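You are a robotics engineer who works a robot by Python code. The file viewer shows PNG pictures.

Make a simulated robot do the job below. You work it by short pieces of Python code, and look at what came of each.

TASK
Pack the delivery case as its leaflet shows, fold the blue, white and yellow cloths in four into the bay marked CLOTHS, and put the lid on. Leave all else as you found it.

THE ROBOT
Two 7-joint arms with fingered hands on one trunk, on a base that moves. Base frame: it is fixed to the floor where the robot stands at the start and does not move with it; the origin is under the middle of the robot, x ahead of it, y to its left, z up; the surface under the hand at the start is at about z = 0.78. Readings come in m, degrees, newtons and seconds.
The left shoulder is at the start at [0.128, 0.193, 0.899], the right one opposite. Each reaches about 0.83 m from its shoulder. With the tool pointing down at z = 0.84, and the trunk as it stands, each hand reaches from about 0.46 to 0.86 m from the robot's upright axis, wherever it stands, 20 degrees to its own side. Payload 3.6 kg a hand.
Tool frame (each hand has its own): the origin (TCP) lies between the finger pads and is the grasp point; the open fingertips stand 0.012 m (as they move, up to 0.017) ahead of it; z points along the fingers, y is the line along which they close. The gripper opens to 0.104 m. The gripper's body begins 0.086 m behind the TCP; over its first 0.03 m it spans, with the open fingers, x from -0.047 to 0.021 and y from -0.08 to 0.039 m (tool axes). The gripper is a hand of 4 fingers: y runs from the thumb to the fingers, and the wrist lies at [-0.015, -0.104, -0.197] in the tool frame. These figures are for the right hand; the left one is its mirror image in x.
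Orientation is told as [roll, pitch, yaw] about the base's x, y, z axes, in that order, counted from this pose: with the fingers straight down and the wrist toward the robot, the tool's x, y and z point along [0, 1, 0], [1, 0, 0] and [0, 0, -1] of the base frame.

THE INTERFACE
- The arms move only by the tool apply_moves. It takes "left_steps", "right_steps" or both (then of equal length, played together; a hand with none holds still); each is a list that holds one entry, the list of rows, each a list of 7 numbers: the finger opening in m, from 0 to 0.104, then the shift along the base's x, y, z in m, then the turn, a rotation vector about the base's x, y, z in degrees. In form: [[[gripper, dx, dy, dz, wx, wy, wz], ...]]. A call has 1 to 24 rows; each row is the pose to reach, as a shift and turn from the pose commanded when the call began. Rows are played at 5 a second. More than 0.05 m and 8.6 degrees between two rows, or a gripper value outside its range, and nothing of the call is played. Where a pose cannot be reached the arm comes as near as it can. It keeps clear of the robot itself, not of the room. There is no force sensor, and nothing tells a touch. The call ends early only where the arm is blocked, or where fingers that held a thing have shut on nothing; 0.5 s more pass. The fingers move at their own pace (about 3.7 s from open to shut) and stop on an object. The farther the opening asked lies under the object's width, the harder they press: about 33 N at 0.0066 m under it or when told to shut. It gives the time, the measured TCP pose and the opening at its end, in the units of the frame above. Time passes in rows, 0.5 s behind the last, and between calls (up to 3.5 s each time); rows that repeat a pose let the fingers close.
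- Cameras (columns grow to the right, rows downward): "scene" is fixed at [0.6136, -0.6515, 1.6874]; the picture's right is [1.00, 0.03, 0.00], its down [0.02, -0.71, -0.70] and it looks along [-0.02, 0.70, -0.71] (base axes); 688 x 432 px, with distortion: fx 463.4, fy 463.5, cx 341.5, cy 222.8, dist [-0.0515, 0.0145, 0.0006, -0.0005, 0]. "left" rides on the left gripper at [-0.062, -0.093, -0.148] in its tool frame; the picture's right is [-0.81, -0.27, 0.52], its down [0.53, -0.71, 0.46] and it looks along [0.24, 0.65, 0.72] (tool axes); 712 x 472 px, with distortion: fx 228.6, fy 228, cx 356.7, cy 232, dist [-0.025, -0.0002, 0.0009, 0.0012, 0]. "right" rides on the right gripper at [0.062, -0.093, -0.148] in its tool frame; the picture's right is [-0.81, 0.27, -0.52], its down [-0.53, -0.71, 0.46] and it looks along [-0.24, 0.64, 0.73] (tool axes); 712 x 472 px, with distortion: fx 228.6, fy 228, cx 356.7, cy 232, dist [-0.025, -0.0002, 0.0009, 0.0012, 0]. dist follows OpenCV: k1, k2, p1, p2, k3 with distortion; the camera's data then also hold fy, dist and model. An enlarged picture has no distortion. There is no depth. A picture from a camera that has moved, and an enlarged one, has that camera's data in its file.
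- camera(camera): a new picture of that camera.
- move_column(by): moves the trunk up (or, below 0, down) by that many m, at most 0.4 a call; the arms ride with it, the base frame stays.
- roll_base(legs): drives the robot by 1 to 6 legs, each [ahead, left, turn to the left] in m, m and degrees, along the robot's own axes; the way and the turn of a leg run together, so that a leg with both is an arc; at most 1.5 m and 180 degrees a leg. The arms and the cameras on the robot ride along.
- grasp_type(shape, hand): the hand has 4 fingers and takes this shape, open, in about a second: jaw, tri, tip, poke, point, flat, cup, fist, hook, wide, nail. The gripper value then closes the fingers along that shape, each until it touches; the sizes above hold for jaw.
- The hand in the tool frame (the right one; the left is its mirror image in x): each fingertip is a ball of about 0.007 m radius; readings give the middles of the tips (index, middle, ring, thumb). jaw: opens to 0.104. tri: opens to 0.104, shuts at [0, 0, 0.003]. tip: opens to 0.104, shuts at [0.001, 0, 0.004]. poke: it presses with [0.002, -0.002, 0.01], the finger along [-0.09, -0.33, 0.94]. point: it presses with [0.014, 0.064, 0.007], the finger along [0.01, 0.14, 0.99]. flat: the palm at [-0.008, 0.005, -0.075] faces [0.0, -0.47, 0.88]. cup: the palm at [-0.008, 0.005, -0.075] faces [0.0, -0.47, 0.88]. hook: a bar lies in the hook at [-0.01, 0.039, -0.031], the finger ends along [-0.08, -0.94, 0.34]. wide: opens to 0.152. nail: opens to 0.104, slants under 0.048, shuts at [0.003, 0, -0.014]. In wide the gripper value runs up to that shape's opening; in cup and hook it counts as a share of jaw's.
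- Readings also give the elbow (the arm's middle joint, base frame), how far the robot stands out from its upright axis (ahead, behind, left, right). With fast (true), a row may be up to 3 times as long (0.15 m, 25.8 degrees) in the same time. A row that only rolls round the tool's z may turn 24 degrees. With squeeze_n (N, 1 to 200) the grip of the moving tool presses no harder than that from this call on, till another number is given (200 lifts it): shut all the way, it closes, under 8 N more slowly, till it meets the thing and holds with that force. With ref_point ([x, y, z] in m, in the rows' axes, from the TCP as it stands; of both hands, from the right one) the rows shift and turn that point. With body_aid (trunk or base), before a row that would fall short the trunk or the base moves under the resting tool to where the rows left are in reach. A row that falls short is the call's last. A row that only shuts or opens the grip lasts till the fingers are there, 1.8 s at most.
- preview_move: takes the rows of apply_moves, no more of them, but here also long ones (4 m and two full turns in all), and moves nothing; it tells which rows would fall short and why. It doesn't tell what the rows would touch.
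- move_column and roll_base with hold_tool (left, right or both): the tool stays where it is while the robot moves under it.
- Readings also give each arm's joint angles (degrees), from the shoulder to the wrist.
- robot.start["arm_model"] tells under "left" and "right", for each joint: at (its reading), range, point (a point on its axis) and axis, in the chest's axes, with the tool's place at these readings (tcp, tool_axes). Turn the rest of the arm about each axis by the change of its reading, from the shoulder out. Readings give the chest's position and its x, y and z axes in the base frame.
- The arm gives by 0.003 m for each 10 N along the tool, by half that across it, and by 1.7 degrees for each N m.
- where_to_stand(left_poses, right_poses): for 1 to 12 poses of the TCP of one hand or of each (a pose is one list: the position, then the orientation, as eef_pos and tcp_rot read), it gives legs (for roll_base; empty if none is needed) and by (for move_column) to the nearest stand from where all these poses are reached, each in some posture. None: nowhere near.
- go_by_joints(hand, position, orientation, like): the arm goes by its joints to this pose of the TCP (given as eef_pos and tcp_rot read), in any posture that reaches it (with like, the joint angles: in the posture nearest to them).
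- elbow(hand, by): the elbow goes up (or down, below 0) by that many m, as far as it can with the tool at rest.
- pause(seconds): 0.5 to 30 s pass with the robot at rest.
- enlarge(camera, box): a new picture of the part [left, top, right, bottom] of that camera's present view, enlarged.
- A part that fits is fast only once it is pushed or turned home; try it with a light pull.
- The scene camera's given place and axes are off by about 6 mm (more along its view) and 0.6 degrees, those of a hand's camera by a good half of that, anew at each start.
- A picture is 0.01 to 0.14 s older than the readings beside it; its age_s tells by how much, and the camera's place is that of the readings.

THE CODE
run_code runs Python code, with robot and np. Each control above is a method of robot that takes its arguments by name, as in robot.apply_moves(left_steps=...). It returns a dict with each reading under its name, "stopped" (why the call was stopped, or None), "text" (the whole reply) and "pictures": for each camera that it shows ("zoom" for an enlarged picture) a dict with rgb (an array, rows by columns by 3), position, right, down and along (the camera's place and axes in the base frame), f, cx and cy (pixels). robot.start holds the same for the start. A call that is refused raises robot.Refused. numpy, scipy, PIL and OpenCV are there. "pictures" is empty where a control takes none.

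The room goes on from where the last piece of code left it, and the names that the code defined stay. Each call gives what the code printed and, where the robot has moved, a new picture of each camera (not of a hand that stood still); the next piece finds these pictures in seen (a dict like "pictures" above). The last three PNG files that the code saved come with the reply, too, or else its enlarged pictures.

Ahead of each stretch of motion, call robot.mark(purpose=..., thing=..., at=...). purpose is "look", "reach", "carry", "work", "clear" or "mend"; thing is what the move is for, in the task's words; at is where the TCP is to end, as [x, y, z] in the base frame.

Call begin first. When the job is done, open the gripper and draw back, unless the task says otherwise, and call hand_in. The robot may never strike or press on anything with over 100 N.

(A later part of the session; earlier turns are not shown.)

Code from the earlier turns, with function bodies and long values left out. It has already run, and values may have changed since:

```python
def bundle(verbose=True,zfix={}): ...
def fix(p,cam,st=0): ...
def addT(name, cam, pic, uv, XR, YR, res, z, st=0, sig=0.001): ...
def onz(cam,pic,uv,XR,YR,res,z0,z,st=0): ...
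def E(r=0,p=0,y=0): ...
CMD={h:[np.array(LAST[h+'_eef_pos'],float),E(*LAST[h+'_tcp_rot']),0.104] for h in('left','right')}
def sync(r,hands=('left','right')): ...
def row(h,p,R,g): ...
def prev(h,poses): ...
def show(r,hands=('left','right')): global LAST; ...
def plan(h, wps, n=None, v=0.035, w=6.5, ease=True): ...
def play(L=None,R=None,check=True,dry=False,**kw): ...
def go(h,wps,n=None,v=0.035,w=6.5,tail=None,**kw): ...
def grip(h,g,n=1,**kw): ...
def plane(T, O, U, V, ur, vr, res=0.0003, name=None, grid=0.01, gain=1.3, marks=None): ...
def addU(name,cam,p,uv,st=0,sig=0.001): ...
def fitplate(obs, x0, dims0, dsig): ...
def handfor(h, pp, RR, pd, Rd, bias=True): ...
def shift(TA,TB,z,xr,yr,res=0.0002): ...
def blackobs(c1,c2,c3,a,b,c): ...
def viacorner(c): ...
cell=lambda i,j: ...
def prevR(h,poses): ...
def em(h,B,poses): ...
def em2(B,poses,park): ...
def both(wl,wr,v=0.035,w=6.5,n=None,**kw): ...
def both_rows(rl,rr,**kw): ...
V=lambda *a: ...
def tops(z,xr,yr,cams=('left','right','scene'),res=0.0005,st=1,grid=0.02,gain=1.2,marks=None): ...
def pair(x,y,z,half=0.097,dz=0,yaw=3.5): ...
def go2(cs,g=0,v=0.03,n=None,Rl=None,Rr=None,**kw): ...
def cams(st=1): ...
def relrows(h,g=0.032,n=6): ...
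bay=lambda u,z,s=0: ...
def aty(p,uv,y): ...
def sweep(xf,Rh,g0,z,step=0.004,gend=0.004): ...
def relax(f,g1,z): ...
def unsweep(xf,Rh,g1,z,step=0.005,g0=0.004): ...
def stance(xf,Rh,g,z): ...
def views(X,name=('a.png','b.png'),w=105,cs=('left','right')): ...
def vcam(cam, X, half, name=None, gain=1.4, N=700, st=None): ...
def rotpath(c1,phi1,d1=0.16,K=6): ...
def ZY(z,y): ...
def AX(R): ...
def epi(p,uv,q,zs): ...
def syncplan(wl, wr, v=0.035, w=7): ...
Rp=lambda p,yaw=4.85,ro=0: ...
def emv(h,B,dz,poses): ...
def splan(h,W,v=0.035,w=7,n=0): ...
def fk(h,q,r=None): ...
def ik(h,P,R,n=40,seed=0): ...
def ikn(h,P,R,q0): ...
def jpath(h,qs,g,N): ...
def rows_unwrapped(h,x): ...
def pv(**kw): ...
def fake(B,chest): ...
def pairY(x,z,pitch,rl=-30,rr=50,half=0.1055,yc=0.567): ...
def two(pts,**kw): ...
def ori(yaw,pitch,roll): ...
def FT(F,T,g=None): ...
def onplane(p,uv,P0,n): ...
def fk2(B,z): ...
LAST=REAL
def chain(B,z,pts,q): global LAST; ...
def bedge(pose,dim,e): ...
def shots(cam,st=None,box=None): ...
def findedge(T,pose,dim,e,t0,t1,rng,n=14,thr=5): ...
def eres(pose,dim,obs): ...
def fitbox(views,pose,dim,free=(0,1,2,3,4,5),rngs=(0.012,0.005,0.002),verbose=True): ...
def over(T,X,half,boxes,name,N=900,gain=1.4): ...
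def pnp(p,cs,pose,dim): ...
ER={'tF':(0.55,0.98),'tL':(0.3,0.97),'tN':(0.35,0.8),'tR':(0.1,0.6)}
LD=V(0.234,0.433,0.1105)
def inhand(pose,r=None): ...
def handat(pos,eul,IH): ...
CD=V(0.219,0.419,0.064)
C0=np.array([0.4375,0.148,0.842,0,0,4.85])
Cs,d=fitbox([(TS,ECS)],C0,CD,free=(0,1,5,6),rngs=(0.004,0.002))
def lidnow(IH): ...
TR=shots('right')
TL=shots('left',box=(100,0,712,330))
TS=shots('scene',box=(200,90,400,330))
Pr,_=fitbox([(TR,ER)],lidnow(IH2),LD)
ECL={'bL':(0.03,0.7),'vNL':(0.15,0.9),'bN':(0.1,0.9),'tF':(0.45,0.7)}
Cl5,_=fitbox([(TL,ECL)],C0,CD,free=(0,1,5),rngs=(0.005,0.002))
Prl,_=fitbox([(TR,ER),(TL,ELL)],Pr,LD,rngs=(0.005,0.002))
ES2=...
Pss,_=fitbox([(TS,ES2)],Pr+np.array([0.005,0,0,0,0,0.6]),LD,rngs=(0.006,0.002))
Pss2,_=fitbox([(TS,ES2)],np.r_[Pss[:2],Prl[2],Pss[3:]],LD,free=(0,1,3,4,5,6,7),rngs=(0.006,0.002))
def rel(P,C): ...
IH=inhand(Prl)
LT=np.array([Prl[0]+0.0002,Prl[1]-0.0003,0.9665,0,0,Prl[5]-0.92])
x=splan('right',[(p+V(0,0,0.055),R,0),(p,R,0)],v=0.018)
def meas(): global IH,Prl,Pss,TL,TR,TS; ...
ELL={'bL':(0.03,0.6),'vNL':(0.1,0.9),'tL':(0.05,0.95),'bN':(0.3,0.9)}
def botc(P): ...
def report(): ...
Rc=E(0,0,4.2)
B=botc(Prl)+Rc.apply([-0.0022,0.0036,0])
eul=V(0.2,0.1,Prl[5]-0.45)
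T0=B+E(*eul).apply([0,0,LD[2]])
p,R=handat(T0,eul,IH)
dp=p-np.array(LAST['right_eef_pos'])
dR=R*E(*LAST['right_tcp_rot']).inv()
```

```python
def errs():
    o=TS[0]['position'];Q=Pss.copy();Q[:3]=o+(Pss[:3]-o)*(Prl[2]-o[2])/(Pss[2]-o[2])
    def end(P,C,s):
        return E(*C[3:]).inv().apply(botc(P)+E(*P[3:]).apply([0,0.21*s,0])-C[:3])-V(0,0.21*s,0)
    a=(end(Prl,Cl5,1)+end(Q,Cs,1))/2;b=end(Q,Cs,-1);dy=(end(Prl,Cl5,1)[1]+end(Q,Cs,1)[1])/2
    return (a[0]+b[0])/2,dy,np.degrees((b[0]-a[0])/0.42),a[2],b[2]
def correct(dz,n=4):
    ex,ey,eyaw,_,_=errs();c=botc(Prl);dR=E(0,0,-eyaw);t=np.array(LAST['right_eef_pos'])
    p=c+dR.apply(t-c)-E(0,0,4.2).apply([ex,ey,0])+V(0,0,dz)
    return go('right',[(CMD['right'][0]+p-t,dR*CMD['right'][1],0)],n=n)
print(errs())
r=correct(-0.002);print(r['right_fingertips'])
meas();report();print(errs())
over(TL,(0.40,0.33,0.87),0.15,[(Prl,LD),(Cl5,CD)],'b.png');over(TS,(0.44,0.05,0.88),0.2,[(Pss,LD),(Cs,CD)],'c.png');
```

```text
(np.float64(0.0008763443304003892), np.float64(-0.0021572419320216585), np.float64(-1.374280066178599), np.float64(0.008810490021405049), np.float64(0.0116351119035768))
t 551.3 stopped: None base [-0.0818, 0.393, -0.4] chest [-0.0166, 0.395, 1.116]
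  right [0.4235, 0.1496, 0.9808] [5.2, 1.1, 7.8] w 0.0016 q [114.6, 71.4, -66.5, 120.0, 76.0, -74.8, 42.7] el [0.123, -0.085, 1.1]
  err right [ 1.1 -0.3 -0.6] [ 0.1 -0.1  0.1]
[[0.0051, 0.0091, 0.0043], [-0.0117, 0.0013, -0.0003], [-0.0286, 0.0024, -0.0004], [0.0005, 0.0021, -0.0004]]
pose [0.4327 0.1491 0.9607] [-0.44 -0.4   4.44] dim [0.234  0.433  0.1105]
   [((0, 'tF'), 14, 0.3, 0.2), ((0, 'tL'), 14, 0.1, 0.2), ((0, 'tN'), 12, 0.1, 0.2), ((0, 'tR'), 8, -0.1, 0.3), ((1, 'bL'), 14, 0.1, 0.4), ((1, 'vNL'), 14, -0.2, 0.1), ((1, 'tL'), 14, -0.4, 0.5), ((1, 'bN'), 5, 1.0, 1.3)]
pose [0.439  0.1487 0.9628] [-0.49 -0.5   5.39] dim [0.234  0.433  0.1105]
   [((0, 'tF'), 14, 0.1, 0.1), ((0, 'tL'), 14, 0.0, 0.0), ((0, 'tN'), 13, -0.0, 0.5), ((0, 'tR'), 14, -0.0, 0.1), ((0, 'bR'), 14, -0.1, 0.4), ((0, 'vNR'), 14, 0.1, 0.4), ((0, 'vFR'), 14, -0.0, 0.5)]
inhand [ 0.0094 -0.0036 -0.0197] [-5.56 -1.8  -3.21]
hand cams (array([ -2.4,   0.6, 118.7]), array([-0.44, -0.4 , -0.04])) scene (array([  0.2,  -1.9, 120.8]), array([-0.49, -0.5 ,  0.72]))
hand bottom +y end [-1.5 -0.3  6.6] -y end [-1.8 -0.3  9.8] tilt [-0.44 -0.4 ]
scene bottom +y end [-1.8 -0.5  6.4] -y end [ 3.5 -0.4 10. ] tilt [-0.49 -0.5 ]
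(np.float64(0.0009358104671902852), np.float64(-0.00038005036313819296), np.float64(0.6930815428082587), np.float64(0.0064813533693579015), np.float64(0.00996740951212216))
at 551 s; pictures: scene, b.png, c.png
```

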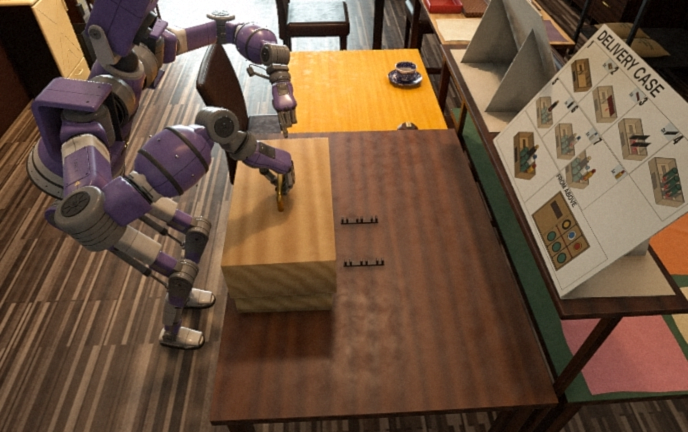

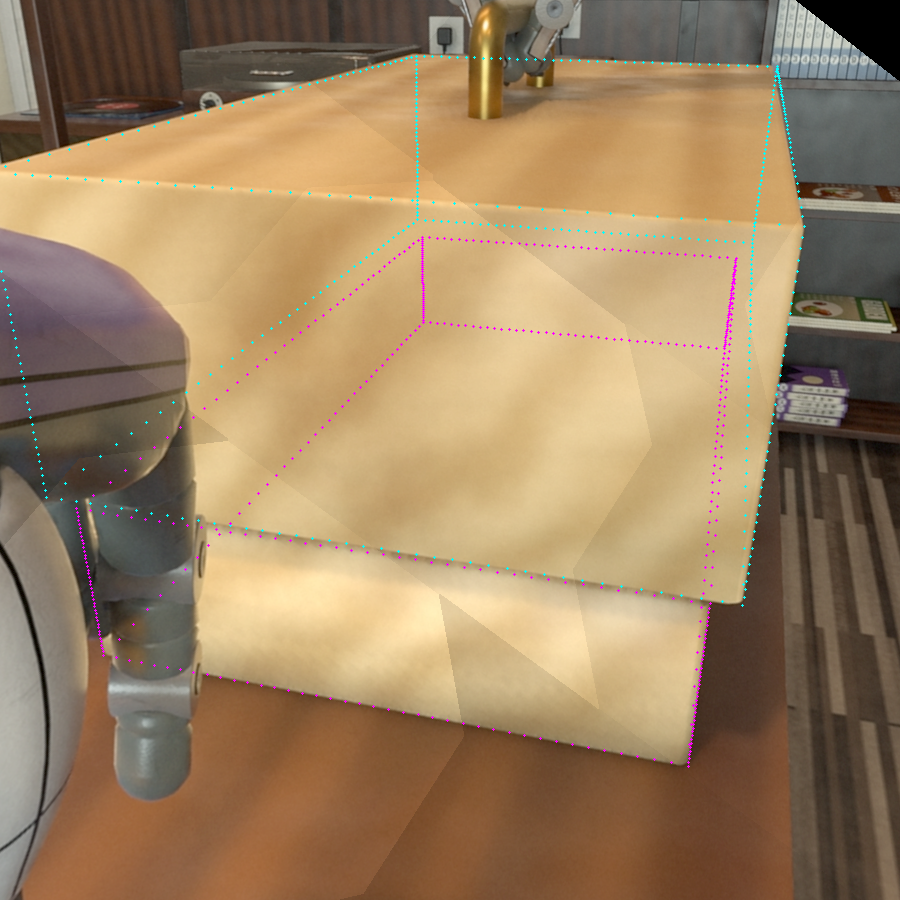

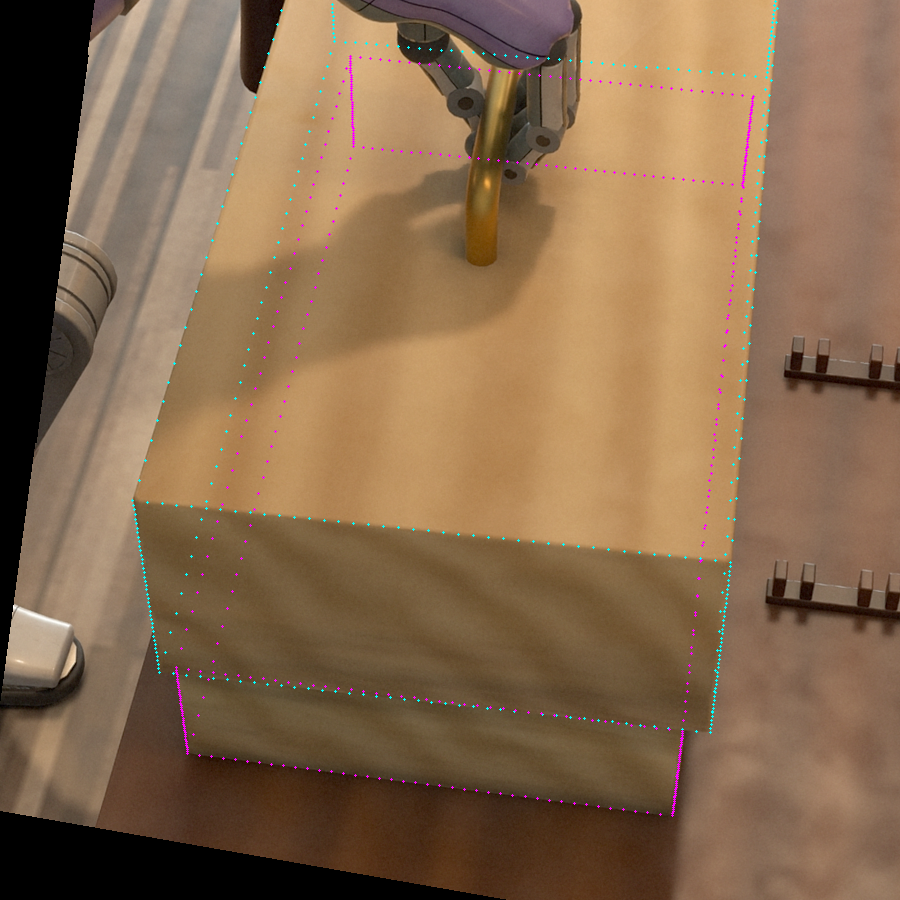

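```python
p0,R0=CMD['right'][0].copy(),CMD['right'][1]
R1=E(0,0,-0.4)*R0;p1=p0+V(-0.0006,0.0003,0)
robot.mark(purpose='carry',thing='lid',at=(p1+V(0,0,-0.016)).tolist())
x=[(p1+V(0,0,-d),R1,0) for d in (0.001,0.003,0.006,0.009,0.0125,0.016)]
r=play(R=x);print(r['right_fingertips'])
meas();report();print(errs())
over(TL,(0.40,0.33,0.87),0.15,[(Prl,LD),(Cl5,CD)],'b.png');over(TS,(0.44,0.05,0.88),0.2,[(Pss,LD),(Cs,CD)],'c.png');
```

```text
t 552.9 stopped: None base [-0.0818, 0.393, -0.4] chest [-0.0166, 0.3949, 1.116]
  right [0.4231, 0.1496, 0.9653] [5.2, 1.4, 7.3] w 0.0016 q [112.6, 71.8, -67.3, 120.7, 74.1, -73.1, 43.8] el [0.1209, -0.086, 1.096]
  err right [ 1.3 -0.6 -0.1] [ 0.   0.2 -0. ]
[[0.0051, 0.0091, 0.0043], [-0.0117, 0.0013, -0.0003], [-0.0286, 0.0024, -0.0004], [0.0005, 0.0021, -0.0004]]
pose [0.4321 0.1492 0.9451] [-0.45  0.09  3.79] dim [0.234  0.433  0.1105]
   [((0, 'tF'), 14, 0.2, 0.2), ((0, 'tL'), 14, 0.0, 0.2), ((0, 'tN'), 12, 0.1, 0.2), ((0, 'tR'), 4, -0.2, 0.3), ((1, 'bL'), 14, 0.1, 0.2), ((1, 'vNL'), 14, -0.1, 0.0), ((1, 'tL'), 14, -0.4, 0.6), ((1, 'bN'), 6, 1.1, 1.4)]
pose [0.4381 0.1486 0.9472] [-0.55  0.13  4.63] dim [0.234  0.433  0.1105]
   [((0, 'tF'), 14, 0.0, 0.1), ((0, 'tL'), 14, 0.0, 0.1), ((0, 'tN'), 13, 0.1, 0.4), ((0, 'tR'), 14, 0.0, 0.1), ((0, 'bR'), 12, -0.2, 0.7), ((0, 'vNR'), 14, 0.1, 0.5), ((0, 'vFR'), 14, 0.0, 0.7)]
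inhand [ 0.0093 -0.0034 -0.0198] [-5.56 -1.62 -3.38]
hand cams (array([ -3. ,   0.7, 103.1]), array([-0.45,  0.09, -0.7 ])) scene (array([ -0.7,  -1.9, 105.2]), array([-0.55,  0.13, -0.04]))
hand bottom +y end [-0.6 -0.2 -9.1] -y end [-5.8 -0.1 -5.8] tilt [-0.45  0.09]
scene bottom +y end [-1.1 -0.7 -9.4] -y end [-1.3 -0.7 -5.4] tilt [-0.55  0.13]
(np.float64(-0.0010970046235446187), np.float64(-0.00041977639263275635), np.float64(-0.06585094981944715), np.float64(-0.009268108469565384), np.float64(-0.005404532257437755))
at 553 s; pictures: scene, right, b.png, c.png
```

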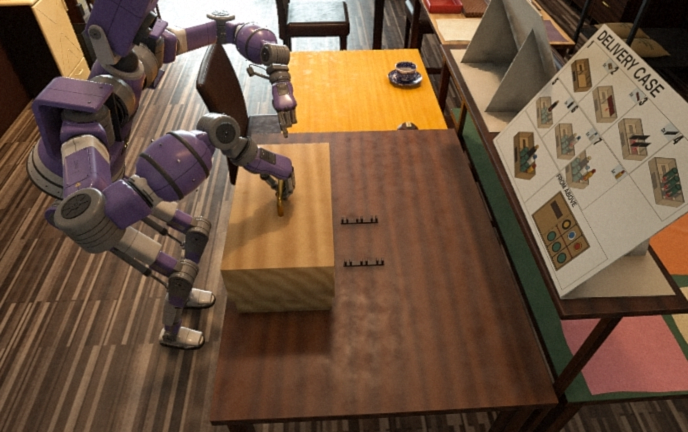

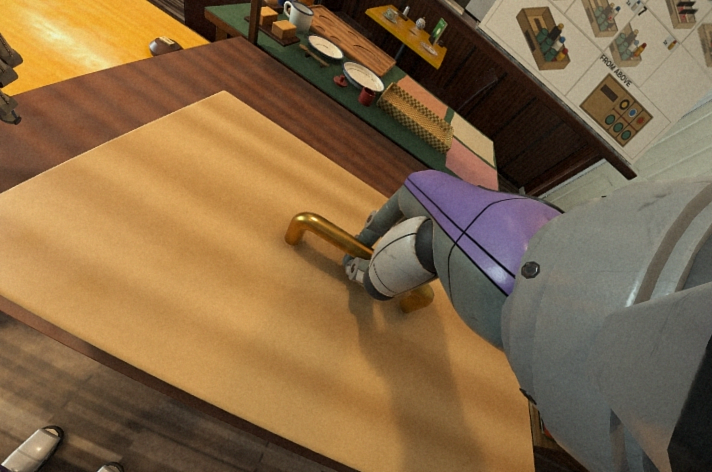

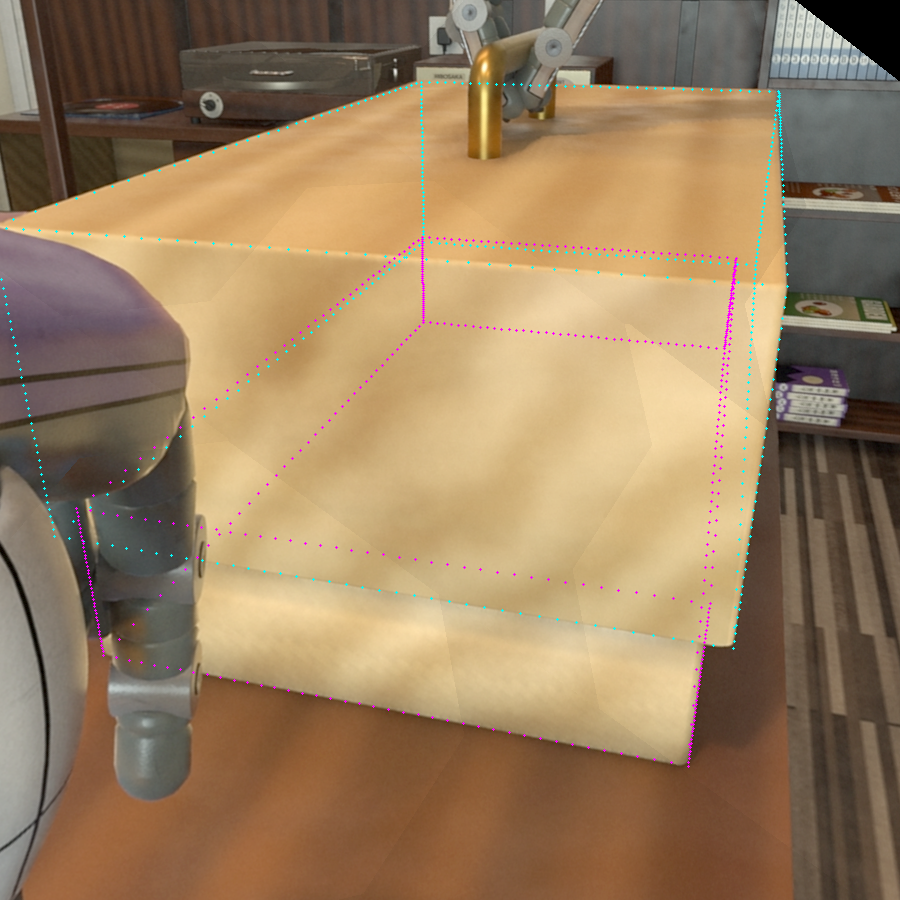

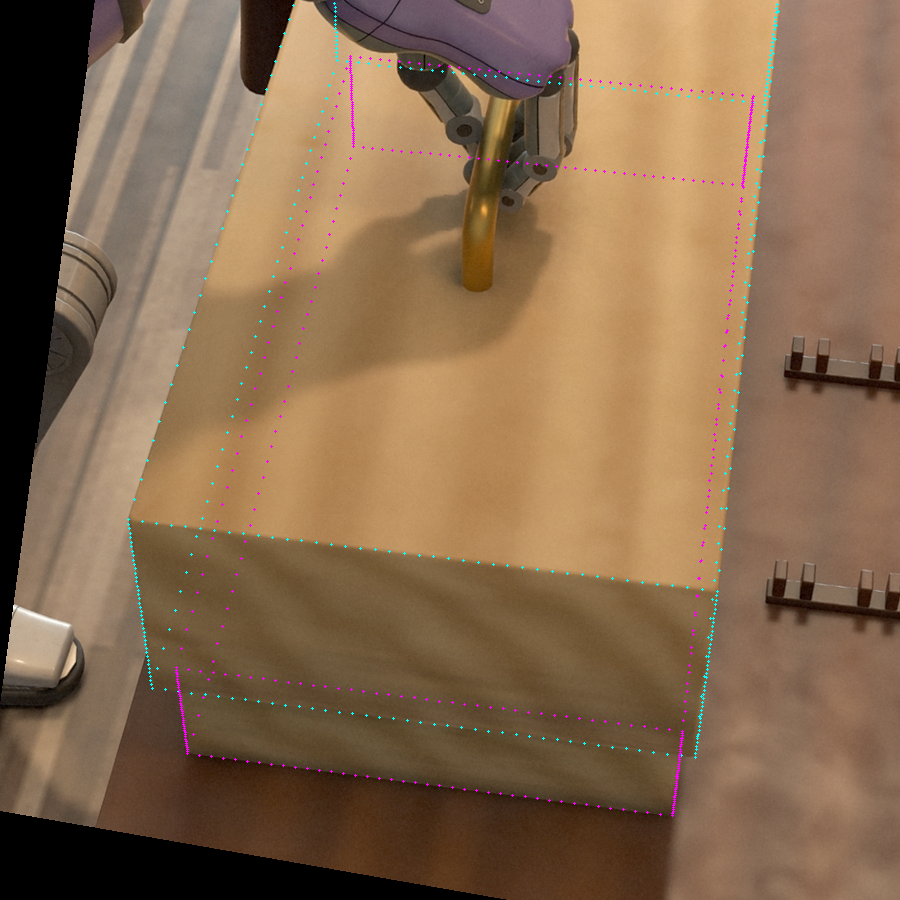

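```python
p1,R1=CMD['right'][0].copy()+V(0.0006,0.0003,0),CMD['right'][1]
robot.mark(purpose='work',thing='lid',at=(p1+V(0,0,-0.014)).tolist())
x=[(p1+V(0,0,-d),R1,0) for d in (0.003,0.007,0.011,0.014)]
r=play(R=x);print(r['right_fingertips'])
meas();report();print(errs())
over(TL,(0.40,0.33,0.87),0.15,[(Prl,LD),(Cl5,CD)],'b.png');p2=vcam('left',(0.43,0.15,0.96),0.06,'c.png')
```

```text
t 554.1 stopped: None base [-0.0818, 0.393, -0.4] chest [-0.0171, 0.3952, 1.1164]
  right [0.4236, 0.1505, 0.9532] [5.2, 1.2, 7.3] w 0.0016 q [113.0, 72.2, -70.4, 121.1, 72.6, -70.7, 44.5] el [0.119, -0.087, 1.096]
  err right [1.2 0.  1.8] [ 0.1 -0.  -0. ]
[[0.0053, 0.0105, 0.0039], [-0.0102, 0.001, 0.0004], [-0.0281, 0.0019, -0.0008], [0.0009, 0.0054, -0.0012]]
pose [0.4329 0.1505 0.9373] [0.04 0.22 3.82] dim [0.234  0.433  0.1105]
   [((0, 'tF'), 14, 0.1, 0.2), ((0, 'tL'), 14, -0.0, 0.2), ((0, 'tN'), 12, 0.1, 0.2), ((0, 'tR'), 8, -0.1, 0.4), ((1, 'bL'), 14, 0.3, 0.3), ((1, 'vNL'), 14, -0.1, 0.1), ((1, 'tL'), 14, -0.4, 0.8), ((1, 'bN'), 4, 1.6, 1.0)]
pose [0.4388 0.1499 0.9396] [-0.08  0.17  4.64] dim [0.234  0.433  0.1105]
   [((0, 'tF'), 14, 0.0, 0.1), ((0, 'tL'), 14, 0.0, 0.0), ((0, 'tN'), 14, 0.1, 0.4), ((0, 'tR'), 14, -0.0, 0.1), ((0, 'bR'), 14, -0.0, 0.4), ((0, 'vNR'), 14, 0.1, 0.5), ((0, 'vFR'), 14, 0.0, 0.5)]
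inhand [ 0.0095 -0.0026 -0.0156] [-5.08 -1.28 -3.38]
hand cams (array([-2.1,  2. , 95.3]), array([ 0.04,  0.22, -0.67])) scene (array([ 0.2, -0.6, 97.6]), array([-0.08,  0.17, -0.03]))
hand bottom +y end [ -0.1   2.  -15.1] -y end [ -5.    2.1 -15.4] tilt [0.04 0.22]
scene bottom +y end [ -0.4   1.8 -15.5] -y end [ -0.6   1.8 -14.9] tilt [-0.08  0.17]
(np.float64(-0.00042934630554396843), np.float64(0.0019065837678320374), np.float64(-0.048449881014503496), np.float64(-0.015309381752414976), np.float64(-0.014948933385674823))
at 554 s; pictures: scene, right, b.png, c.png
```

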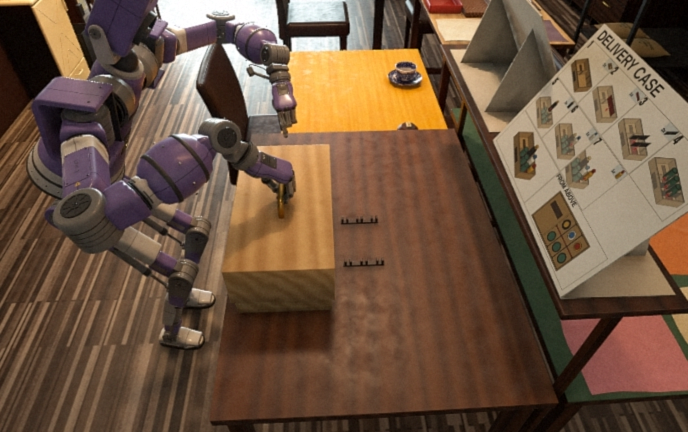

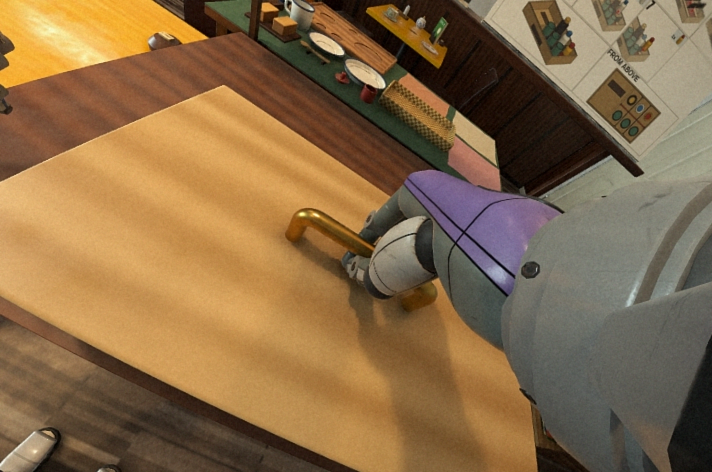

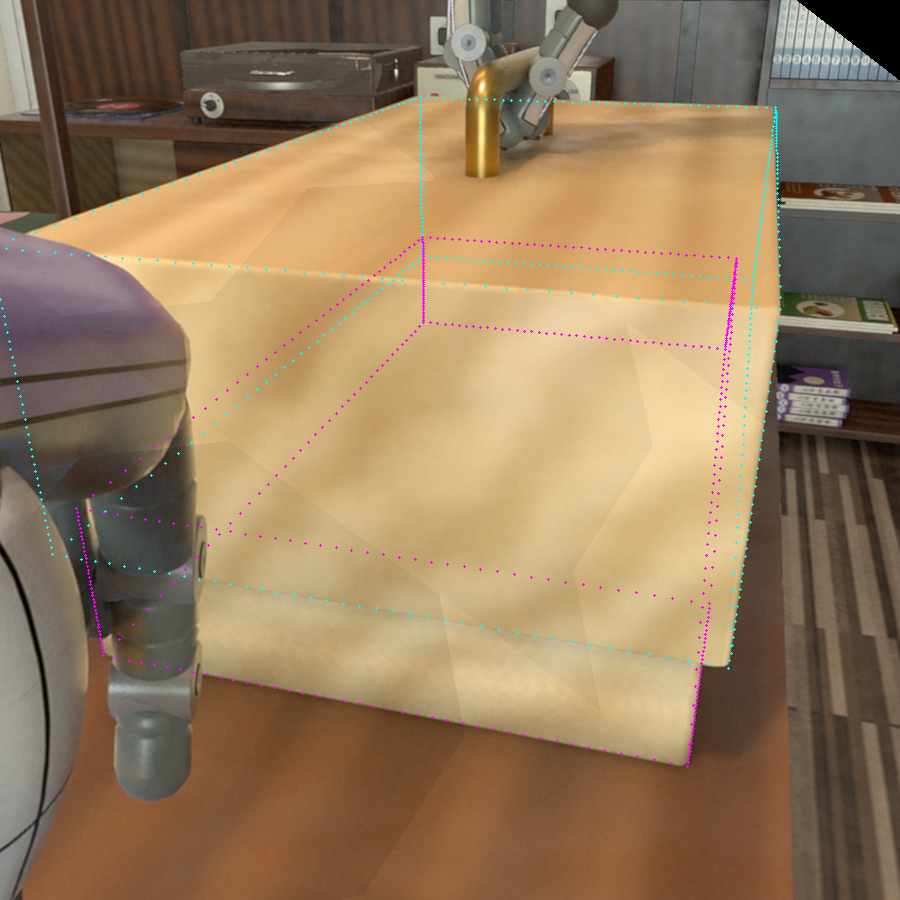

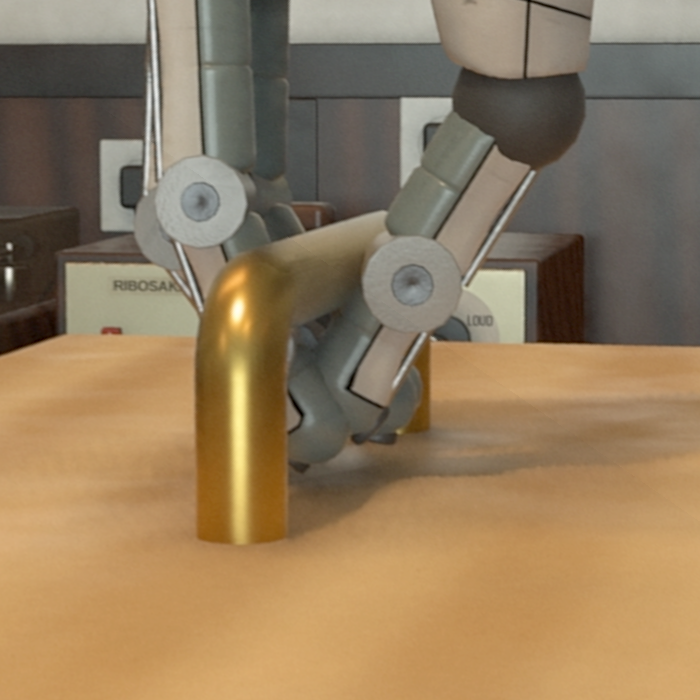

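```python
p1,R1=CMD['right'][0].copy(),CMD['right'][1]
robot.mark(purpose='work',thing='lid',at=(p1+V(0,0,-0.012)).tolist())
x=[(p1+V(0,0,-d),R1,0) for d in (0.003,0.006,0.009,0.012)]
r=play(R=x);print(r['right_fingertips'])
meas();report();print(errs())
over(TL,(0.40,0.33,0.87),0.15,[(Prl,LD),(Cl5,CD)],'b.png');p2=vcam('left',(0.43,0.15,0.96),0.06,'c.png')
```

```text
t 555.4 stopped: None base [-0.0818, 0.393, -0.4] chest [-0.0179, 0.3954, 1.1165]
  right [0.4244, 0.1509, 0.9503] [5.3, 0.3, 7.2] w 0.0016 q [112.1, 72.6, -70.4, 121.6, 71.5, -69.3, 45.0] el [0.117, -0.088, 1.094]
  err right [ 2.   0.4 10.9] [ 0.3 -0.9 -0.1]
[[0.007, 0.0087, 0.0037], [-0.0102, 0.001, 0.0004], [-0.0266, -0.0001, -0.0021], [0.0009, 0.0054, -0.0012]]
pose [0.4329 0.1505 0.9374] [-0.    0.2   3.81] dim [0.234  0.433  0.1105]
   [((0, 'tF'), 14, 0.2, 0.2), ((0, 'tL'), 14, 0.0, 0.2), ((0, 'tN'), 12, 0.0, 0.2), ((0, 'tR'), 11, -0.0, 0.6), ((1, 'bL'), 14, 0.3, 0.3), ((1, 'vNL'), 14, -0.1, 0.0), ((1, 'tL'), 14, -0.4, 0.7), ((1, 'bN'), 4, 1.6, 0.9)]
pose [0.4389 0.15   0.9395] [-0.07  0.15  4.62] dim [0.234  0.433  0.1105]
   [((0, 'tF'), 14, 0.0, 0.1), ((0, 'tL'), 14, -0.0, 0.0), ((0, 'tN'), 13, 0.1, 0.4), ((0, 'tR'), 14, -0.0, 0.1), ((0, 'bR'), 13, -0.0, 0.4), ((0, 'vNR'), 14, 0.1, 0.1), ((0, 'vFR'), 14, 0.0, 0.6)]
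inhand [ 0.0085 -0.0026 -0.0126] [-5.27 -0.42 -3.36]
hand cams (array([-2.1,  2. , 95.4]), array([-0.  ,  0.2 , -0.68])) scene (array([ 0.2, -0.5, 97.5]), array([-0.07,  0.15, -0.05]))
hand bottom +y end [  0.    2.  -15.1] -y end [ -4.9   2.  -15.1] tilt [-0.   0.2]
scene bottom +y end [ -0.2   1.6 -15.3] -y end [ -0.6   1.6 -14.8] tilt [-0.07  0.15]
(np.float64(-0.00032889348934059433), np.float64(0.0018017225018939625), np.float64(-0.06644272130782207), np.float64(-0.015210023259192131), np.float64(-0.01480418805218231))
at 555 s; pictures: scene, b.png, c.png
```

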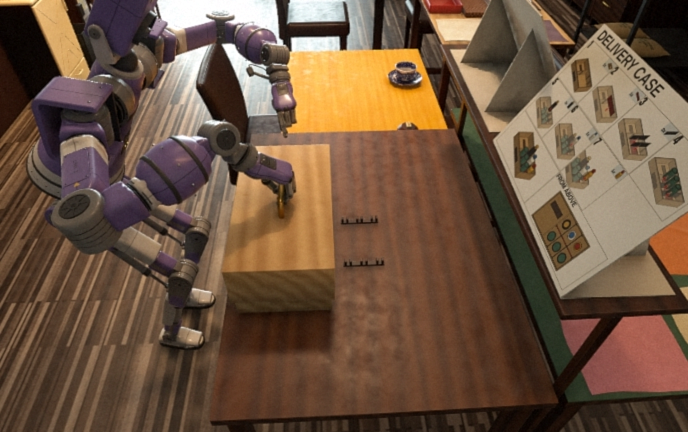

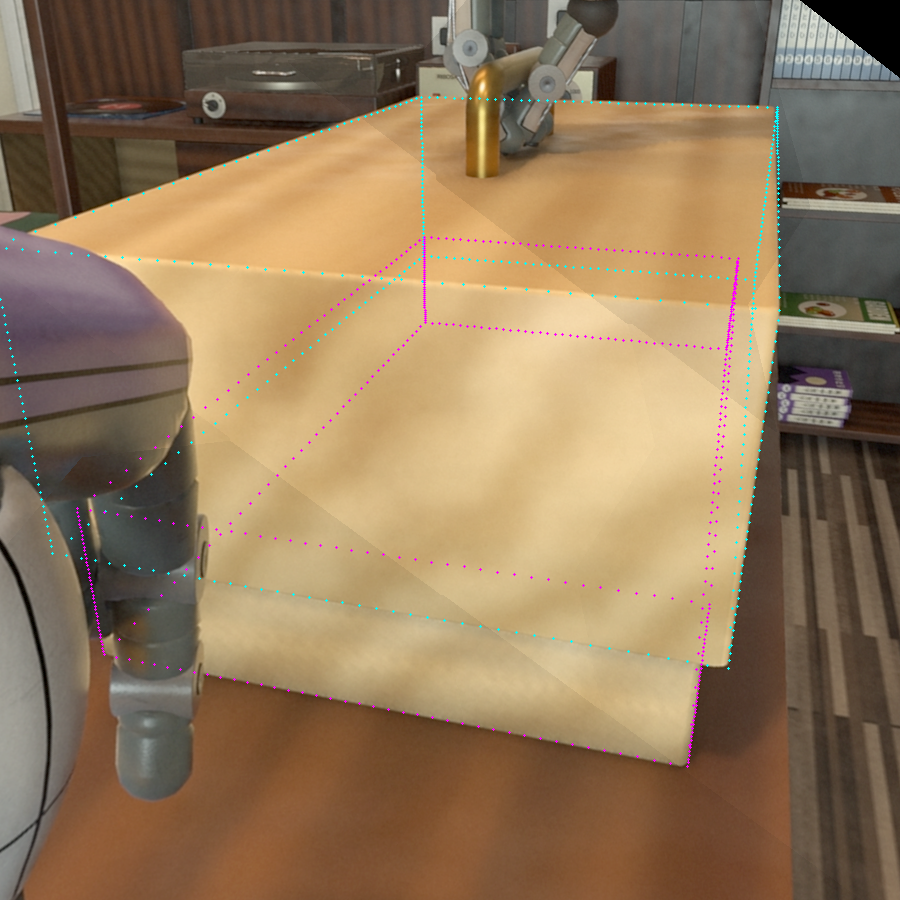

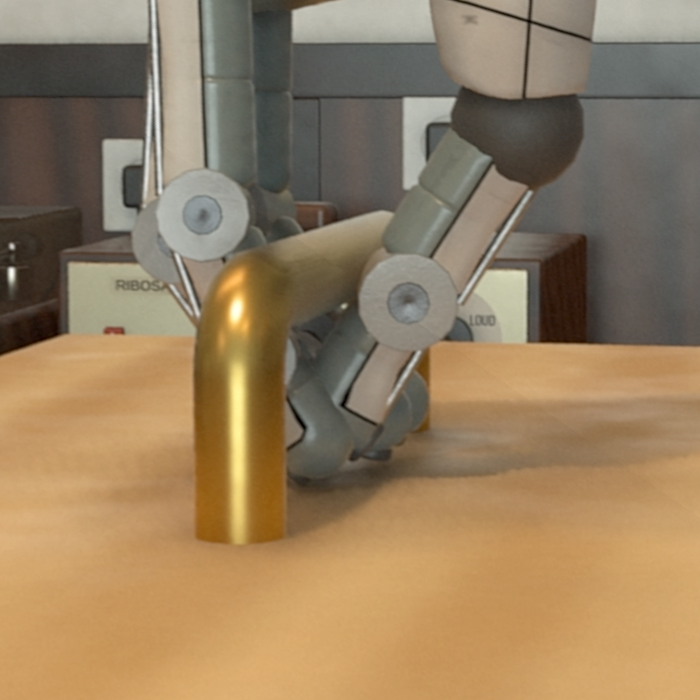

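```python
p1,R1=CMD['right'][0].copy(),CMD['right'][1]
x=[(p1+V(0,0,-d),R1,0) for d in (0.0028,0.0055)]
r=play(R=x);print(r['right_fingertips'])
meas();report();print(errs())
p2=vcam('left',(0.43,0.15,0.96),0.06,'c.png')
```

```text
t 556.1 stopped: None base [-0.0819, 0.393, -0.4] chest [-0.0189, 0.3959, 1.1166]
  right [0.4247, 0.1521, 0.9499] [5.4, -0.3, 7.3] w 0.002 q [111.7, 72.8, -70.3, 121.8, 70.9, -68.6, 45.2] el [0.116, -0.088, 1.094]
  err right [ 2.3  1.6 16. ] [ 0.4 -1.5 -0. ]
[[0.0063, 0.008, 0.003], [-0.0102, 0.001, 0.0004], [-0.0261, -0.0001, -0.0017], [-0.0006, 0.0049, -0.0023]]
pose [0.4326 0.1508 0.9375] [-0.04  0.2   3.78] dim [0.234  0.433  0.1105]
   [((0, 'tF'), 14, 0.0, 0.1), ((0, 'tL'), 14, -0.1, 0.2), ((0, 'tN'), 11, 0.0, 0.2), ((0, 'tR'), 11, -0.0, 0.4), ((1, 'bL'), 14, 0.3, 0.3), ((1, 'vNL'), 14, -0.1, 0.0), ((1, 'tL'), 13, -0.4, 0.6), ((1, 'bN'), 6, 1.6, 0.6)]
pose [0.4389 0.1499 0.9396] [-0.07  0.17  4.63] dim [0.234  0.433  0.1105]
   [((0, 'tF'), 14, 0.0, 0.1), ((0, 'tL'), 14, -0.0, 0.0), ((0, 'tN'), 13, 0.0, 0.5), ((0, 'tR'), 14, 0.0, 0.1), ((0, 'bR'), 13, -0.1, 0.5), ((0, 'vNR'), 14, 0.1, 0.1), ((0, 'vFR'), 14, 0.0, 0.5)]
inhand [ 0.0076 -0.0034 -0.0122] [-5.45  0.17 -3.55]
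hand cams (array([-2.3,  2.3, 95.5]), array([-0.04,  0.2 , -0.71])) scene (array([ 0.2, -0.6, 97.6]), array([-0.07,  0.17, -0.04]))
hand bottom +y end [ -0.1   2.2 -15.2] -y end [ -5.3   2.3 -14.9] tilt [-0.04  0.2 ]
scene bottom +y end [ -0.3   1.5 -15.3] -y end [ -0.6   1.5 -14.8] tilt [-0.07  0.17]
(np.float64(-0.0003811364242790413), np.float64(0.0018834527264522533), np.float64(-0.04990337130801753), np.float64(-0.015210614525211332), np.float64(-0.014774724302113573))
at 556 s; pictures: scene, c.png
```

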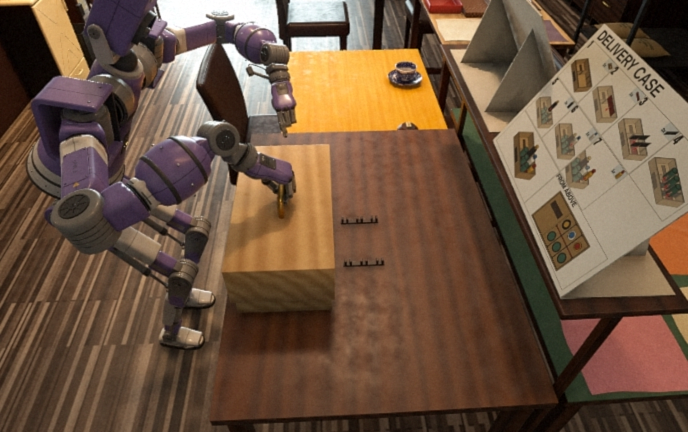

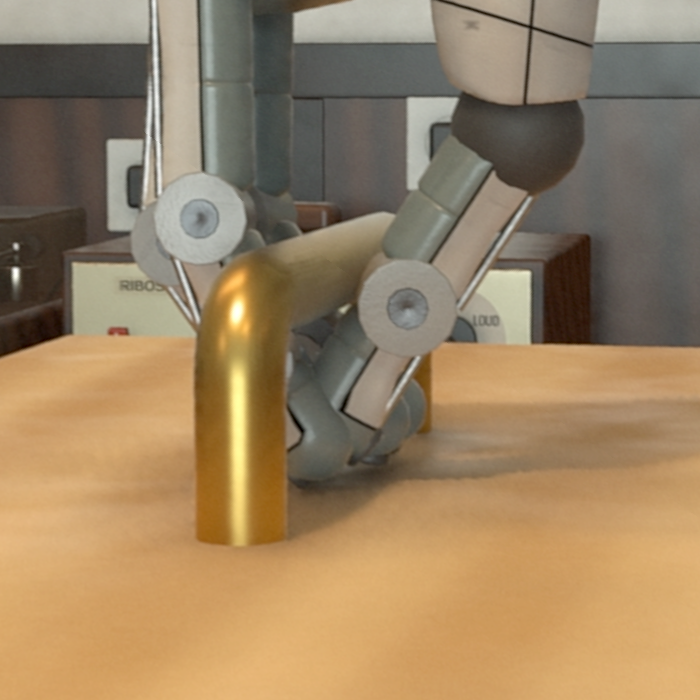

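```python
p1,R1=CMD['right'][0].copy(),CMD['right'][1];print(p1)
robot.mark(purpose='work',thing='lid',at=[p1[0],p1[1],0.9555])
x=[(V(p1[0]+0.0008,p1[1],z),R1,0) for z in (0.941,0.948,0.952,0.954,0.9555)]
r=play(R=x);print(r['right_fingertips'])
meas();report();print(errs())
_=fitbox([(TL,{'bL':(0.03,0.7),'vNL':(0.5,0.9)})],Cl5,CD,free=(0,1),rngs=(0.003,0.002))
p2=vcam('left',(0.43,0.15,0.96),0.06,'c.png')
```

```text
[0.42244956 0.1504749  0.93386707]
t 557.3 stopped: None base [-0.0818, 0.3929, -0.4] chest [-0.0166, 0.395, 1.1163]
  right [0.4246, 0.1506, 0.9546] [5.3, 1.4, 7.3] w 0.0016 q [112.6, 71.9, -69.5, 120.8, 73.0, -71.3, 44.2] el [0.12, -0.086, 1.095]
  err right [ 1.4  0.1 -0.9] [ 0.1  0.2 -0. ]
[[0.0062, 0.0101, 0.0041], [-0.0102, 0.001, 0.0004], [-0.0271, -0.0005, -0.0017], [0.0011, 0.005, -0.0014]]
pose [0.4336 0.1498 0.9395] [-0.55  0.32  3.53] dim [0.234  0.433  0.1105]
   [((0, 'tF'), 14, 0.1, 0.2), ((0, 'tL'), 14, -0.0, 0.2), ((0, 'tN'), 12, -0.0, 0.2), ((0, 'tR'), 11, 0.0, 0.7), ((1, 'bL'), 14, 0.3, 0.2), ((1, 'vNL'), 14, -0.2, 0.1), ((1, 'tL'), 14, -0.5, 0.8), ((1, 'bN'), 7, 1.6, 0.2)]
pose [0.4397 0.149  0.9417] [-0.58  0.3   4.42] dim [0.234  0.433  0.1105]
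   [((0, 'tF'), 14, 0.1, 0.1), ((0, 'tL'), 14, 0.0, 0.0), ((0, 'tN'), 14, 0.1, 0.5), ((0, 'tR'), 14, -0.0, 0.1), ((0, 'bR'), 13, -0.0, 0.4), ((0, 'vNR'), 14, 0.1, 0.2), ((0, 'vFR'), 14, 0.1, 0.5)]
inhand [ 0.0092 -0.0033 -0.0146] [-5.75 -1.42 -3.65]
hand cams (array([-1.4,  1.2, 97.5]), array([-0.55,  0.32, -0.95])) scene (array([ 1. , -1.6, 99.7]), array([-0.58,  0.3 , -0.25]))
hand bottom +y end [  1.4   0.2 -15. ] -y end [ -5.6   0.2 -10.9] tilt [-0.55  0.32]
scene bottom +y end [  1.   -0.4 -15.1] -y end [ -0.8  -0.3 -10.8] tilt [-0.58  0.3 ]
(np.float64(0.00022015904791828424), np.float64(-0.00010264090906392243), np.float64(-0.2714287237604656), np.float64(-0.015016607301444053), np.float64(-0.010823492437448179))
pose [0.4352 0.1489 0.842 ] [0.   0.   4.49] dim [0.219 0.419 0.064]
   [((0, 'bL'), 14, -0.0, 0.1), ((0, 'vNL'), 14, 0.0, 0.0)]
at 557 s; pictures: scene, right, c.png
```

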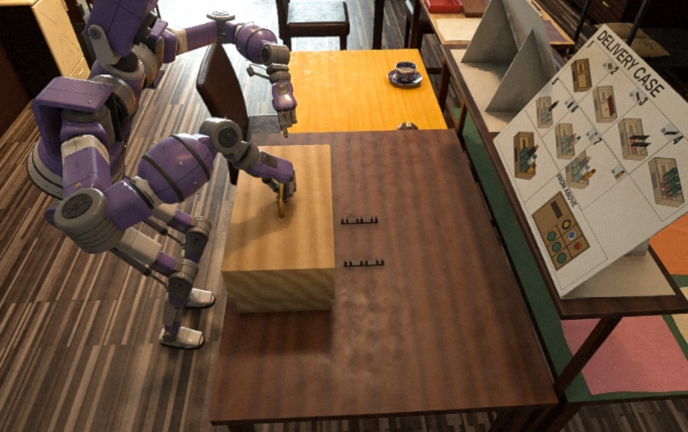

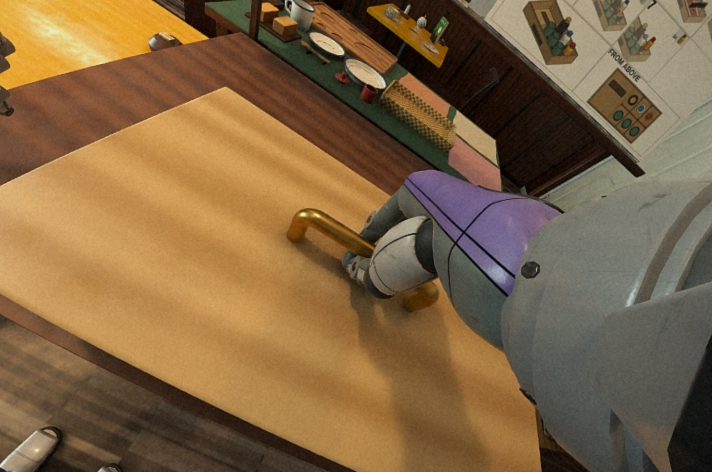

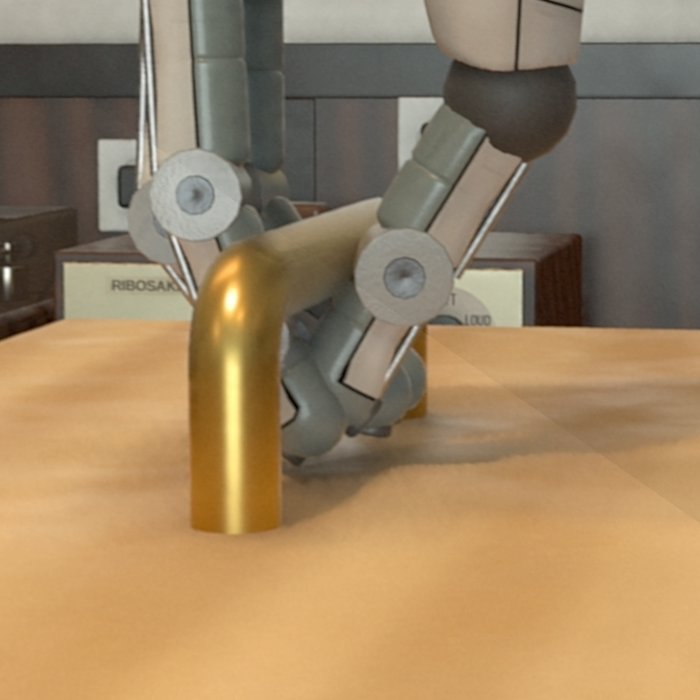

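```python
p1,R1=CMD['right'][0].copy(),CMD['right'][1]
R2=E(0,0,0.2)*E(0.4,-0.2,0)*R1;xy=V(p1[0]-0.0003,p1[1]-0.0012,0)
robot.mark(purpose='mend',thing='lid',at=[xy[0],xy[1],0.934])
x=[(xy+V(0,0,z),R2,0) for z in (0.961,0.9665,0.9675,0.963,0.958,0.954,0.950,0.945,0.940,0.9365,0.934)]
r=play(R=x);print(r['right_fingertips'])
meas();report();print(errs())
```

```text
t 559.9 stopped: None base [-0.0818, 0.3929, -0.4] chest [-0.0183, 0.3957, 1.1165]
  right [0.4264, 0.1496, 0.9499] [5.4, -0.9, 7.3] w 0.0016 q [110.3, 73.1, -69.0, 121.7, 70.5, -68.2, 44.7] el [0.114, -0.089, 1.092]
  err right [ 3.5  0.3 15.9] [ 0.1 -1.9 -0.2]
[[0.0068, 0.0076, 0.0028], [-0.0102, 0.001, 0.0004], [-0.0267, 0.0007, -0.0011], [0.0011, 0.005, -0.0014]]
pose [0.4337 0.1508 0.9374] [-0.03  0.28  3.78] dim [0.234  0.433  0.1105]
   [((0, 'tF'), 14, 0.1, 0.2), ((0, 'tL'), 14, -0.0, 0.3), ((0, 'tN'), 11, 0.0, 0.2), ((0, 'tR'), 10, 0.1, 0.6), ((1, 'bL'), 14, 0.2, 0.3), ((1, 'vNL'), 14, -0.1, 0.1), ((1, 'tL'), 13, -0.5, 0.7), ((1, 'bN'), 6, 1.5, 0.4)]
pose [0.4398 0.1502 0.9395] [-0.05  0.22  4.67] dim [0.234  0.433  0.1105]
   [((0, 'tF'), 14, 0.0, 0.1), ((0, 'tL'), 14, -0.0, 0.0), ((0, 'tN'), 13, 0.1, 0.4), ((0, 'tR'), 14, -0.0, 0.1), ((0, 'bR'), 12, 0.1, 0.6), ((0, 'vNR'), 14, 0.1, 0.3), ((0, 'vFR'), 14, 0.0, 0.4)]
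inhand [ 0.0072 -0.001  -0.0126] [-5.47  0.84 -3.62]
hand cams (array([-1.3,  2.2, 95.4]), array([-0.03,  0.28, -0.71])) scene (array([ 1.1, -0.4, 97.5]), array([-0.05,  0.22,  0.01]))
hand bottom +y end [  0.8   2.1 -15.2] -y end [ -4.4   2.1 -15. ] tilt [-0.03  0.28]
scene bottom +y end [  0.4   1.7 -15.3] -y end [  0.5   1.7 -14.9] tilt [-0.05  0.22]
(np.float64(0.0005315316058751814), np.float64(0.0019041394530883299), np.float64(-0.017024879007142966), np.float64(-0.015223297788317604), np.float64(-0.014901512042872711))
at 560 s; pictures: scene, right, 3077_zoom.png, 3078_zoom.png, 3079_zoom.png
```

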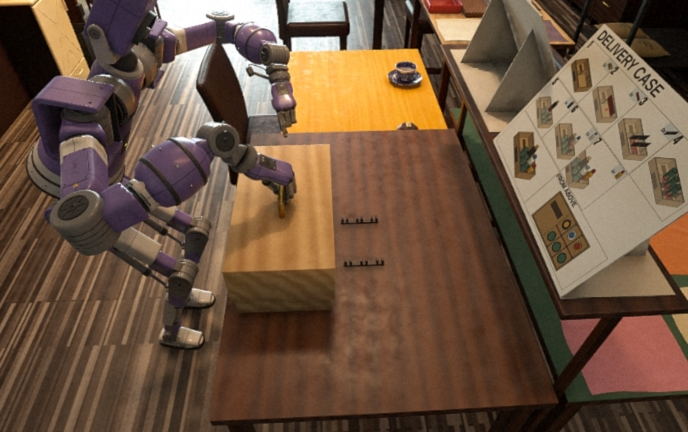

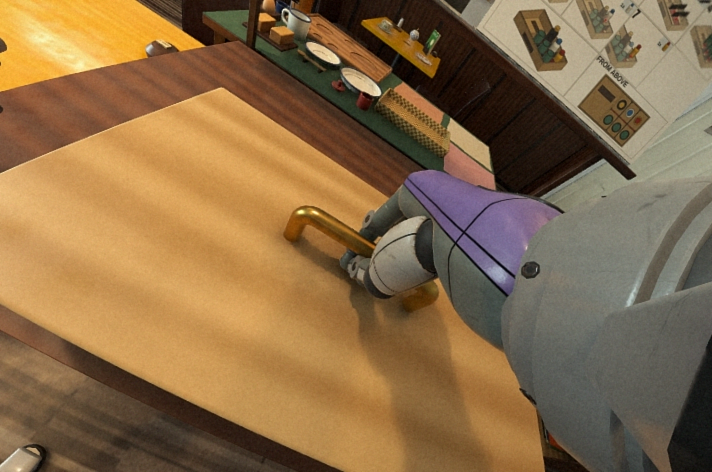

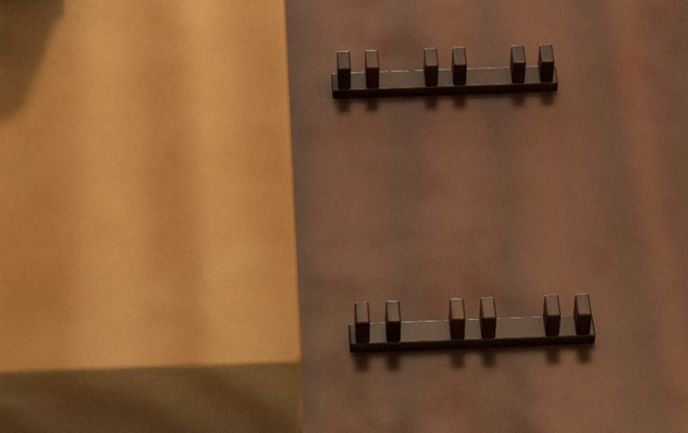

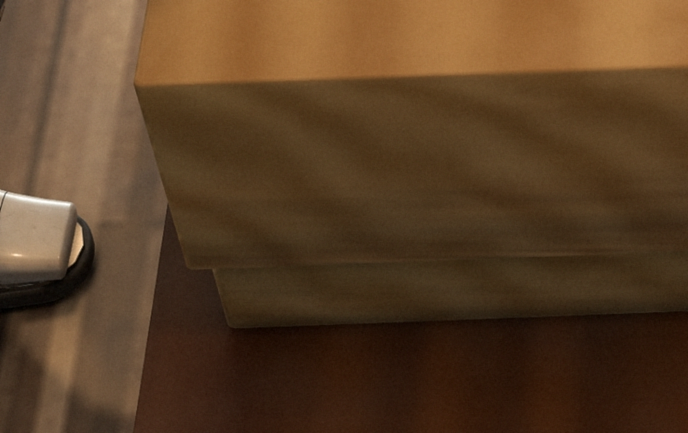

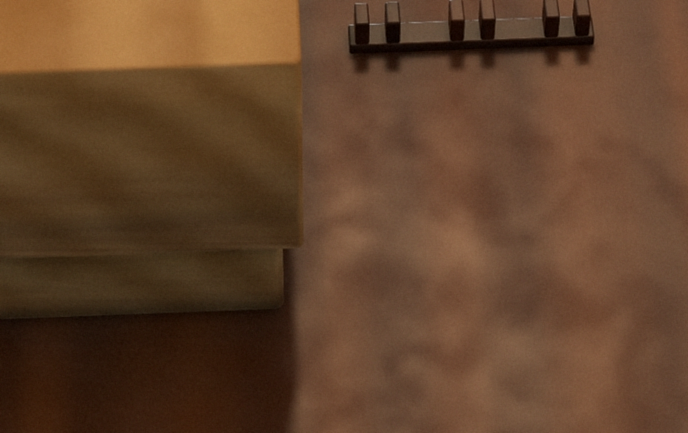

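```python
R2=CMD['right'][1]
robot.mark(purpose='work',thing='lid',at=[xy[0],xy[1],0.954])
x=[(xy+V(0,0.0005,z),R2,0) for z in (0.941,0.948,0.9515,0.953,0.954)]
r=play(R=x);print(r['right_fingertips'])
meas();report();print(errs())
p2=vcam('left',(0.43,0.15,0.96),0.06,'c.png')
```

```text
t 561.3 stopped: None base [-0.0818, 0.393, -0.4] chest [-0.0167, 0.395, 1.1163]
  right [0.4235, 0.1492, 0.9536] [5.4, 1.1, 7.4] w 0.0012 q [111.2, 72.4, -68.3, 121.1, 72.8, -70.9, 43.9] el [0.118, -0.087, 1.093]
  err right [ 0.6 -0.6 -0.4] [-0.1  0.1 -0.1]
[[0.0057, 0.0085, 0.0041], [-0.0102, 0.001, 0.0004], [-0.0261, -0.0001, -0.0019], [0.0012, 0.0053, -0.0024]]
pose [0.4325 0.1499 0.9396] [-0.56  0.27  3.56] dim [0.234  0.433  0.1105]
   [((0, 'tF'), 14, 0.1, 0.2), ((0, 'tL'), 14, 0.0, 0.2), ((0, 'tN'), 12, 0.0, 0.2), ((0, 'tR'), 11, 0.1, 0.6), ((1, 'bL'), 14, 0.2, 0.3), ((1, 'vNL'), 14, -0.1, 0.1), ((1, 'tL'), 14, -0.3, 0.8), ((1, 'bN'), 5, 1.7, 0.6)]
pose [0.4387 0.1493 0.9414] [-0.57  0.21  4.44] dim [0.234  0.433  0.1105]
   [((0, 'tF'), 14, 0.1, 0.1), ((0, 'tL'), 14, 0.0, 0.0), ((0, 'tN'), 14, 0.1, 0.4), ((0, 'tR'), 14, -0.0, 0.1), ((0, 'bR'), 11, -0.0, 0.6), ((0, 'vNR'), 14, 0.1, 0.4), ((0, 'vFR'), 14, 0.1, 0.7)]
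inhand [ 0.0093 -0.0017 -0.0137] [-5.88 -1.18 -3.74]
hand cams (array([-2.5,  1.4, 97.6]), array([-0.56,  0.27, -0.92])) scene (array([-0.1, -1.2, 99.4]), array([-0.57,  0.21, -0.23]))
hand bottom +y end [  0.3   0.3 -15. ] -y end [ -6.4   0.4 -10.8] tilt [-0.56  0.27]
scene bottom +y end [  0.1  -0.3 -15. ] -y end [ -1.5  -0.3 -10.8] tilt [-0.57  0.21]
(np.float64(-0.0006627515001852438), np.float64(1.2191750892218134e-05), np.float64(-0.23830806522253822), np.float64(-0.01496890176271193), np.float64(-0.010815016625921436))
at 561 s; pictures: scene, right, c.png
```

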